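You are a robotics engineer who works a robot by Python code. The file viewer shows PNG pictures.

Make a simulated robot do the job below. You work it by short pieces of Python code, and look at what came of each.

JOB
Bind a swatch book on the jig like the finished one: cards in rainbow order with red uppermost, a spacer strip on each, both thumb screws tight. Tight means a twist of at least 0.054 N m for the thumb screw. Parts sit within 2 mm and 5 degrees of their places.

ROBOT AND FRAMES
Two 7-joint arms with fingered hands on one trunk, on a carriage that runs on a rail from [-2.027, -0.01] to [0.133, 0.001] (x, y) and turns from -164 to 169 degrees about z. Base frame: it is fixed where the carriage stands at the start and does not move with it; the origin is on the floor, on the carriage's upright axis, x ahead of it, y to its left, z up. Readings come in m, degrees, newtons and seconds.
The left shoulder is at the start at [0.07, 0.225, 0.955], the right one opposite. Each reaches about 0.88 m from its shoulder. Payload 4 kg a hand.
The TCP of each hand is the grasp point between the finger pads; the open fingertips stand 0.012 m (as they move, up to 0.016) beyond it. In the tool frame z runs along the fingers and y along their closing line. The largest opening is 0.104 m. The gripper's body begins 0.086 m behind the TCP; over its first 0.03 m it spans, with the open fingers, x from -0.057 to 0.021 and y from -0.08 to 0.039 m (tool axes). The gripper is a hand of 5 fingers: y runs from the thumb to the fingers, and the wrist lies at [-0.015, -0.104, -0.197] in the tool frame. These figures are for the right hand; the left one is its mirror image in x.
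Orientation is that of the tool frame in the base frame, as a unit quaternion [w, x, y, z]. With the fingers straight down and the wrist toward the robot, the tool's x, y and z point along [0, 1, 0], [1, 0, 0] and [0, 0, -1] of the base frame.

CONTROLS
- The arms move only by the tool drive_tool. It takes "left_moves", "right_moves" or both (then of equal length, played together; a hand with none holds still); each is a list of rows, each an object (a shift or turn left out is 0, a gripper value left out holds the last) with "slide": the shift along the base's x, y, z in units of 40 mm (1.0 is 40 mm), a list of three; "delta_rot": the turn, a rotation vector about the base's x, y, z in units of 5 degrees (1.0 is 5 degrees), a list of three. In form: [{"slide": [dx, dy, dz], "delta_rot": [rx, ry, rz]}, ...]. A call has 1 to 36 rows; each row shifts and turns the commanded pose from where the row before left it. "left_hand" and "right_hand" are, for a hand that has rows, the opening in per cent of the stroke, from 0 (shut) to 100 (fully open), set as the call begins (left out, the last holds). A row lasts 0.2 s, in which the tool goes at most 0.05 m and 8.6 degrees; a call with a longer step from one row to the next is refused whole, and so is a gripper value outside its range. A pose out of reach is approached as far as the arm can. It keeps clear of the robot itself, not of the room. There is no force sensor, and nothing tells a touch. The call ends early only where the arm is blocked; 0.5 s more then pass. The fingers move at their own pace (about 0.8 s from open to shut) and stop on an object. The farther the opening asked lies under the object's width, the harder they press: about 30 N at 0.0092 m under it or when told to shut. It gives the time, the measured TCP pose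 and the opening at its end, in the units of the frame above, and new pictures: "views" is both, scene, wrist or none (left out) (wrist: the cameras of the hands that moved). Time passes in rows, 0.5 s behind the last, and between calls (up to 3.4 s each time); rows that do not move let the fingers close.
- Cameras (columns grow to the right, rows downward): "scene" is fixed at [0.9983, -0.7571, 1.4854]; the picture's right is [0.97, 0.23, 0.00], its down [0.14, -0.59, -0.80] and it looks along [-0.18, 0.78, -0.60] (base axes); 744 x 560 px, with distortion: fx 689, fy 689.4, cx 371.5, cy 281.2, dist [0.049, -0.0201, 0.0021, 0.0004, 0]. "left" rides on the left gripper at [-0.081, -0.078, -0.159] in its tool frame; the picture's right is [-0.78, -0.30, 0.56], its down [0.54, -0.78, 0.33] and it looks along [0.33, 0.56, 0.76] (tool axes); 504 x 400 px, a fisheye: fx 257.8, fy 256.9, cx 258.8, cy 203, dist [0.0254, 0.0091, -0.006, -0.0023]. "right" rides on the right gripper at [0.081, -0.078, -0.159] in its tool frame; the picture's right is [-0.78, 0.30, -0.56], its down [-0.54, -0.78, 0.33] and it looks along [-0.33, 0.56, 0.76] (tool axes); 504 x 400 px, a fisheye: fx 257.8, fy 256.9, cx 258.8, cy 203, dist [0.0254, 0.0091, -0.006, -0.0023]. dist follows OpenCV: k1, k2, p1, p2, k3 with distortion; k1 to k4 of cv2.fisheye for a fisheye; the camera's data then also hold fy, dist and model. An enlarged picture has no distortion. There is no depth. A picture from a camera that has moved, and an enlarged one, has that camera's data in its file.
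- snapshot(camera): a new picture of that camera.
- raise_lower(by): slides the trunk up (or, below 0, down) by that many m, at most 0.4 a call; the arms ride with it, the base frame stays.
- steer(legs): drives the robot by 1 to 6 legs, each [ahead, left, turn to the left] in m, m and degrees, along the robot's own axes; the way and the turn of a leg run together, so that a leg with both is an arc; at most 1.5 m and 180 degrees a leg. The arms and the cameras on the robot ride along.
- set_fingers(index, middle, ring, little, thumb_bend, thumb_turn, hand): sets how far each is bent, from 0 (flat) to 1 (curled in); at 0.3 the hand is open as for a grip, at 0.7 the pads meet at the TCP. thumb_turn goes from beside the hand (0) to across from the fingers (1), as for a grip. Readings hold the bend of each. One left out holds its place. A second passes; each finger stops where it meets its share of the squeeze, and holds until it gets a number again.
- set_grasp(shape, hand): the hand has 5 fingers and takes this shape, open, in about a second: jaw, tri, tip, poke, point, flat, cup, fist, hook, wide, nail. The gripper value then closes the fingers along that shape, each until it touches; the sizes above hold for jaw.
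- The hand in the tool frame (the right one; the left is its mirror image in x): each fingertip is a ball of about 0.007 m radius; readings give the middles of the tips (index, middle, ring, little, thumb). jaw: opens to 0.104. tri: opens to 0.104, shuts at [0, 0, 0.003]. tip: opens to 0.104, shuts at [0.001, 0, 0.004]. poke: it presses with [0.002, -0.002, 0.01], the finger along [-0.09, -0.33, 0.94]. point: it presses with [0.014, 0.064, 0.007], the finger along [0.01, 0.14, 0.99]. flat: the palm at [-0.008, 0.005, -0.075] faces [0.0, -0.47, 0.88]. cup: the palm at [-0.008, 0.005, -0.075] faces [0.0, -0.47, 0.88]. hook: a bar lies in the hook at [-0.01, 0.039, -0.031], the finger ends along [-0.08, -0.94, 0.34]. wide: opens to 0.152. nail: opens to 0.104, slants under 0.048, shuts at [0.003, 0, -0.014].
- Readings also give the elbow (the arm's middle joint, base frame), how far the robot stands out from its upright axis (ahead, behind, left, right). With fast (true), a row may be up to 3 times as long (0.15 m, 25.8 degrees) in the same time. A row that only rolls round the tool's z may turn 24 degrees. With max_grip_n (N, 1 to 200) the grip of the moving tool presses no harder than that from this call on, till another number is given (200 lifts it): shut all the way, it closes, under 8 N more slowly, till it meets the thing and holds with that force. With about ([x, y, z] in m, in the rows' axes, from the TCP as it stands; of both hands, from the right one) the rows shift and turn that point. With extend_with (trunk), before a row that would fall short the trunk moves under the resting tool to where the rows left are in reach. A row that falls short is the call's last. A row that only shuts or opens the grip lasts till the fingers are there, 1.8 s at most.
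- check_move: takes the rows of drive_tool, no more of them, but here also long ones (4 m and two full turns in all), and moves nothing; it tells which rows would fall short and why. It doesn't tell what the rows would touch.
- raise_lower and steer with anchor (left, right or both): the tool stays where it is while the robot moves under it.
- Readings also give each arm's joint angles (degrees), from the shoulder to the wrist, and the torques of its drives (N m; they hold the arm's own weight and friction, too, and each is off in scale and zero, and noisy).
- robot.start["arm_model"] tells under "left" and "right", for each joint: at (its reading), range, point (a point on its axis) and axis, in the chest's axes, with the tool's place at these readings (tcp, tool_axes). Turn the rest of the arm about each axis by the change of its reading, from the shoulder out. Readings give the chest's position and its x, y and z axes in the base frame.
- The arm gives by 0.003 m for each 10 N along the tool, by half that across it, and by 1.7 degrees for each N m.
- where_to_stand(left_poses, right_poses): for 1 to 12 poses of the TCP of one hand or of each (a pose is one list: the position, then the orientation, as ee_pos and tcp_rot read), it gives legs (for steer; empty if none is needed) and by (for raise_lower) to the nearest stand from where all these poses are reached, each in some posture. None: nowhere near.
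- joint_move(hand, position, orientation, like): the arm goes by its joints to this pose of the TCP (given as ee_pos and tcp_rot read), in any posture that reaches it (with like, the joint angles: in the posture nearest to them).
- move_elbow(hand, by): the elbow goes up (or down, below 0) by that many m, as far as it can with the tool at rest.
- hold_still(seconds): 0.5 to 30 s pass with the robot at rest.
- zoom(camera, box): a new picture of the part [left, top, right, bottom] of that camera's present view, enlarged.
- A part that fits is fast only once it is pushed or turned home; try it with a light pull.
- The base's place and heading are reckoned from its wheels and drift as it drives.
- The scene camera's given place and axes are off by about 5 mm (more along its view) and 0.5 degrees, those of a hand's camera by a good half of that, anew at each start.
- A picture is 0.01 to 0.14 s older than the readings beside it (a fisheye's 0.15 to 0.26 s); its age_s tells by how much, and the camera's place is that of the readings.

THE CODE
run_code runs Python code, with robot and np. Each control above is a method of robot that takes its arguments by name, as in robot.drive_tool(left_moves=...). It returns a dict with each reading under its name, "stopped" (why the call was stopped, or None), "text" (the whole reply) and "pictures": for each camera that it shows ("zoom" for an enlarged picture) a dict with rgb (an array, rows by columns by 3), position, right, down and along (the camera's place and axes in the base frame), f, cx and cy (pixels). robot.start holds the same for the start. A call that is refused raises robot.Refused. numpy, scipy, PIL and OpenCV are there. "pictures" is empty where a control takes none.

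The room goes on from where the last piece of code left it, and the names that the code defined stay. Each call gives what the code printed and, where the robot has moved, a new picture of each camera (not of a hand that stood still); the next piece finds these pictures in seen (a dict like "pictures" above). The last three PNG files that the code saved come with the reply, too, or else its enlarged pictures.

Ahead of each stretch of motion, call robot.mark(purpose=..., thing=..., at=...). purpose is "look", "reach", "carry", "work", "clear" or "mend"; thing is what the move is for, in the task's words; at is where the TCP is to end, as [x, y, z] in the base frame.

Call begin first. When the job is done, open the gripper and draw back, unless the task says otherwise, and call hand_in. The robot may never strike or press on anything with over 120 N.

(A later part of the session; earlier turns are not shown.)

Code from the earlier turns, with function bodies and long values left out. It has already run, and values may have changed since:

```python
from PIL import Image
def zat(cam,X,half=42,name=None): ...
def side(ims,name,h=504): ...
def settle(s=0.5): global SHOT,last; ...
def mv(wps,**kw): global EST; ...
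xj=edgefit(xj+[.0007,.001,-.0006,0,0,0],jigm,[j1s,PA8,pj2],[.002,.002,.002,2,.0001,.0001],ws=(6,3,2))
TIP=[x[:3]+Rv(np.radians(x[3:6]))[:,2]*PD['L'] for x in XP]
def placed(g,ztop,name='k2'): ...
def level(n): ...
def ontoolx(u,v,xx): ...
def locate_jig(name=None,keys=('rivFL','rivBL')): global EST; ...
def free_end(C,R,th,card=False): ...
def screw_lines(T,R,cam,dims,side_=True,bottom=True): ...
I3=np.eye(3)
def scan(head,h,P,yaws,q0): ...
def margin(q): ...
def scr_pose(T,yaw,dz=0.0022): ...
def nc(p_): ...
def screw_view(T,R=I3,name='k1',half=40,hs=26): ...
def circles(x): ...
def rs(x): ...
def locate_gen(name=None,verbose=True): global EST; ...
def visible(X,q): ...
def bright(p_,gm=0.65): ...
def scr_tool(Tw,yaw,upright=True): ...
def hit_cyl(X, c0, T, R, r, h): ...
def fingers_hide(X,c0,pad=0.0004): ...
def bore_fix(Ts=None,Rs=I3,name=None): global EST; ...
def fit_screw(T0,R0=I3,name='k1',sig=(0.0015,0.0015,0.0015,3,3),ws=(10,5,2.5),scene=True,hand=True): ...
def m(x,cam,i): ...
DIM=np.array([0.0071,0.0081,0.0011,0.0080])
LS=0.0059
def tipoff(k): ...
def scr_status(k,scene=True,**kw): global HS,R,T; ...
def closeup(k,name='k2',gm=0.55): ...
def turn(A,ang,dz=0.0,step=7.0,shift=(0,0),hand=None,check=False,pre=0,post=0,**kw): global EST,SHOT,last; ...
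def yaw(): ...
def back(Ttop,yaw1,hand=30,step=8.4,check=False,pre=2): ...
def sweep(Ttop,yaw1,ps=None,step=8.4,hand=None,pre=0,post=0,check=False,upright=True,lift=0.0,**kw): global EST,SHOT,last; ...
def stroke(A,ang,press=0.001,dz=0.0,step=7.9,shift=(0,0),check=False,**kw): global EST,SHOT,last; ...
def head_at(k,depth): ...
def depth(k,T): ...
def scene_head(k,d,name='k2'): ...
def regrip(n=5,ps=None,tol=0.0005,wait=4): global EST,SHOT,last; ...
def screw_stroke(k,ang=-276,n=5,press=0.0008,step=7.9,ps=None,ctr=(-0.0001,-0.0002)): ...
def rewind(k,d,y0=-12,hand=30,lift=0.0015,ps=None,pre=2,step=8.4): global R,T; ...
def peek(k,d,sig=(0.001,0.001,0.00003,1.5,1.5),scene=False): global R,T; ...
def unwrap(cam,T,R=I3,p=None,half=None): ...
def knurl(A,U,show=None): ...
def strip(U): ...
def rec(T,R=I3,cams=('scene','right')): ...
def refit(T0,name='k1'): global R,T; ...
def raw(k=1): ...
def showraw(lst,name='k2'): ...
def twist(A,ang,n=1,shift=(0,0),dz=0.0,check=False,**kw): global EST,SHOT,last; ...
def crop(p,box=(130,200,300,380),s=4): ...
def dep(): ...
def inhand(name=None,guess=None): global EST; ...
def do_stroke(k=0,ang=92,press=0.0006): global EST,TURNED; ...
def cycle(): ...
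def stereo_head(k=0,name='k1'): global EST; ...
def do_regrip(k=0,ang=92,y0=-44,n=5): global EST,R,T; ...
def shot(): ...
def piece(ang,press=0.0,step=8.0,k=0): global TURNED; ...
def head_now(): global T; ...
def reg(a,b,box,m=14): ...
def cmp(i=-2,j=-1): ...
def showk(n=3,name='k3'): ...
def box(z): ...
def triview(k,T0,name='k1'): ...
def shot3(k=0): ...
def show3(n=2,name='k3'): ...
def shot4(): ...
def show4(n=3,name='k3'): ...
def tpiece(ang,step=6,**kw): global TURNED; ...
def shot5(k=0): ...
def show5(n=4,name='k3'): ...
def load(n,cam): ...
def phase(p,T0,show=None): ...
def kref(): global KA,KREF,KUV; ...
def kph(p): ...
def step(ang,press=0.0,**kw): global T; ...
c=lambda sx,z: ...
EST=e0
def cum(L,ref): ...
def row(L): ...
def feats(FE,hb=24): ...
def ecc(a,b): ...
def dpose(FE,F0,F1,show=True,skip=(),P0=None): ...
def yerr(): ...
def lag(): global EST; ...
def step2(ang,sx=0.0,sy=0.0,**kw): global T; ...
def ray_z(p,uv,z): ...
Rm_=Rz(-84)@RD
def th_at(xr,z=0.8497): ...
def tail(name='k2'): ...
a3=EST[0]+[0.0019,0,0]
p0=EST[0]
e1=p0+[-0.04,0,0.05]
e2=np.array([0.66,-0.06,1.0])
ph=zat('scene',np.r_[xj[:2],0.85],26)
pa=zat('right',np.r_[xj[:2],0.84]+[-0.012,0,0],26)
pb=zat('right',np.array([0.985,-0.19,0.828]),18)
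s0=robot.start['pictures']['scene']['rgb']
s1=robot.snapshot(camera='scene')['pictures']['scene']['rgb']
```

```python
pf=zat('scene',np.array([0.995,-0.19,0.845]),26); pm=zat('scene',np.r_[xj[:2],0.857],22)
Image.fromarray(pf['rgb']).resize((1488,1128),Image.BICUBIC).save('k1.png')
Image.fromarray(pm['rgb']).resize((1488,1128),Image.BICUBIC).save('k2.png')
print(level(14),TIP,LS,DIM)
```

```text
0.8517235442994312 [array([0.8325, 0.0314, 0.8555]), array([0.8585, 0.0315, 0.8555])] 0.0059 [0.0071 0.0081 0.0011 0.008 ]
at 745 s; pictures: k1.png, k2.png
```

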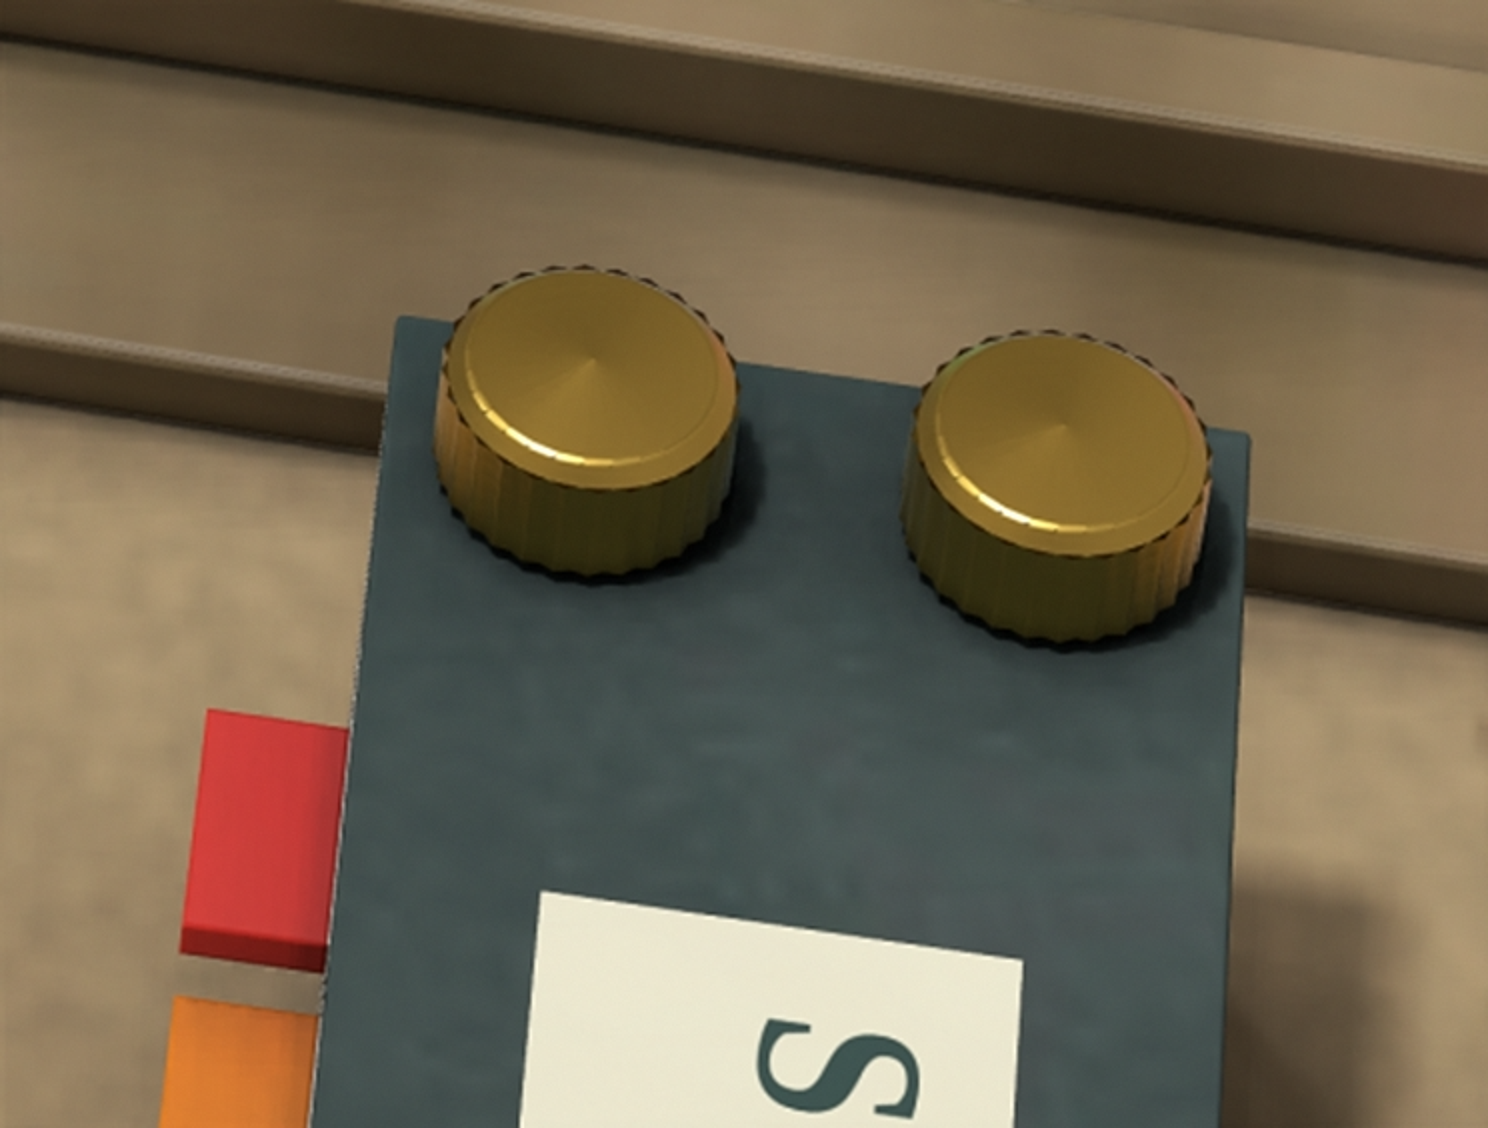

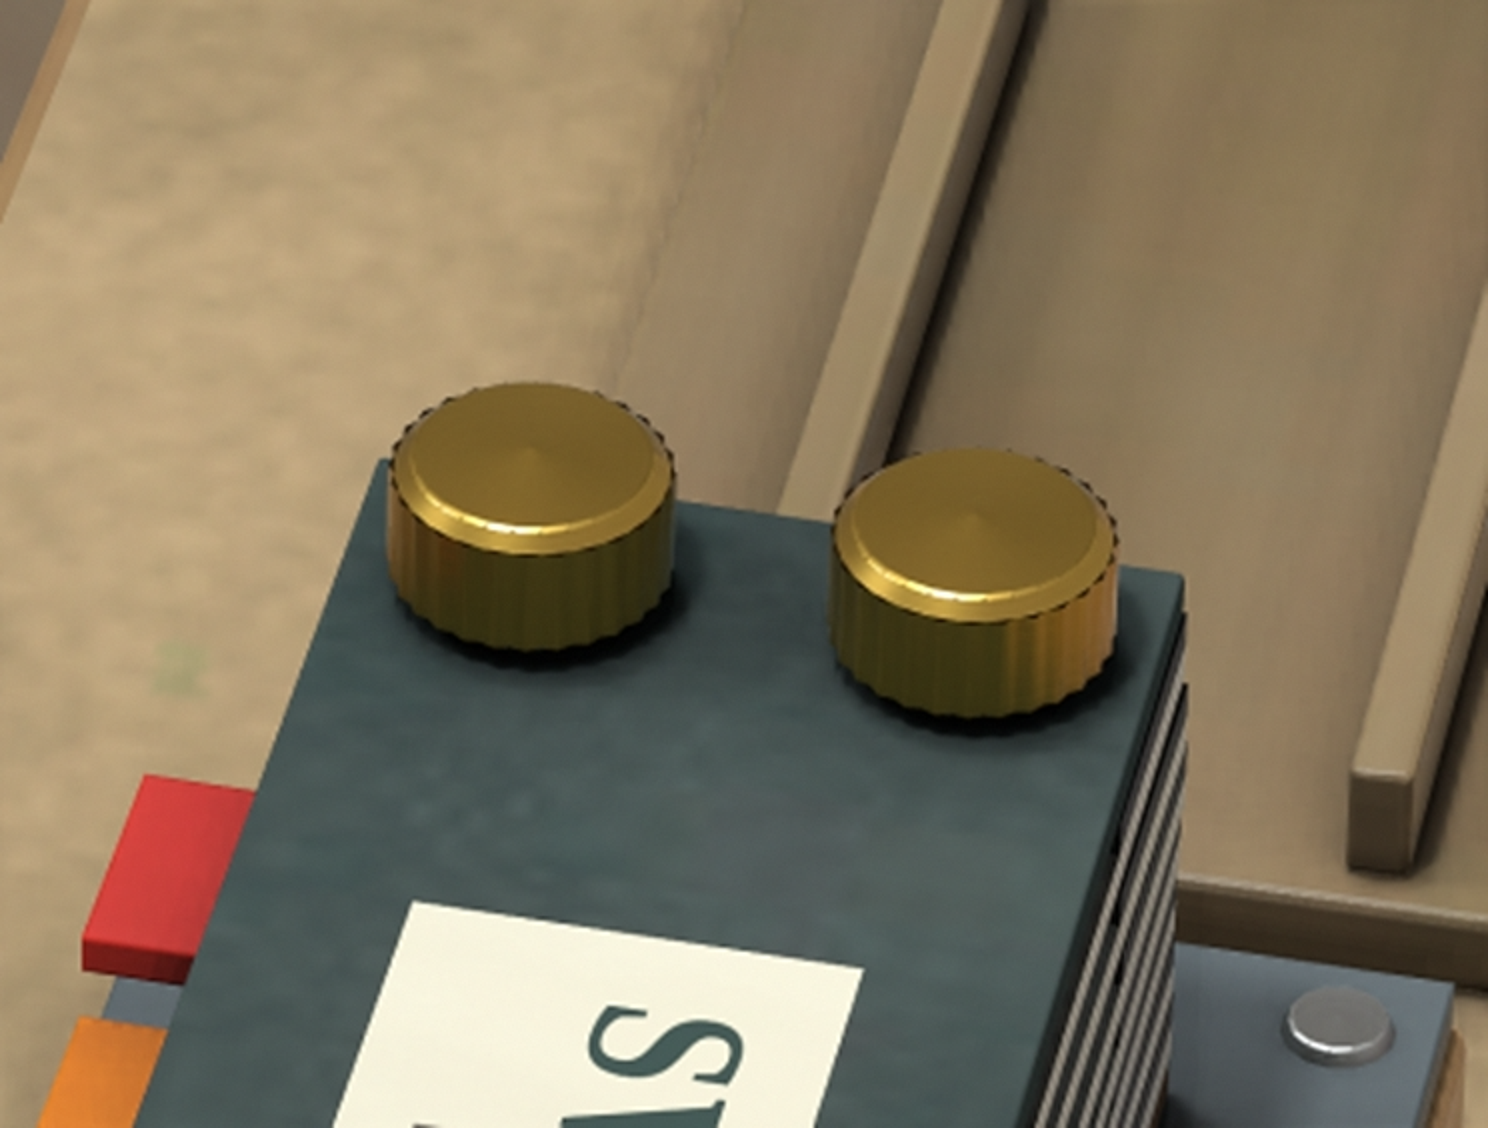

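```python
def headh(p,cl,cr,heads):
    f=lambda uv,z: ray_z(p,(np.array(uv)+0.5)/2-0.5,z)
    zs=np.arange(0.82,0.88,0.0001); z=zs[np.argmin([abs(np.linalg.norm(f(cl,z)-f(cr,z))-0.048) for z in zs])]
    A,B=f(cl,z),f(cr,z); ex=(B-A)/np.linalg.norm(B-A); ey=np.cross([0,0,1],ex); out=[]
    for s,uv in zip((-1,1),heads):
        C=(A+B)/2+ex*s*0.013-ey*0.010; hs=np.arange(0.004,0.015,0.00005); e=[np.linalg.norm((f(uv,z+h_)-C)[:2]) for h_ in hs]; out.append((round(hs[np.argmin(e)]*1e3,2),round(min(e)*1e3,2)))
    print(round(z,4),out)
headh(pf,(397,315),(1250,433),[(591,365),(1062,430)])
headh(pm,(379,458),(1183,575),[(532,453),(974,519)])
```

```text
0.8418 [(np.float64(9.2), np.float64(0.15)), (np.float64(9.2), np.float64(0.07))]
0.8519 [(np.float64(9.9), np.float64(0.2)), (np.float64(9.75), np.float64(0.26))]
at 745 s; pictures: none, as the robot has not moved
```

Request:
hand_in()

```text
Handed in.
```

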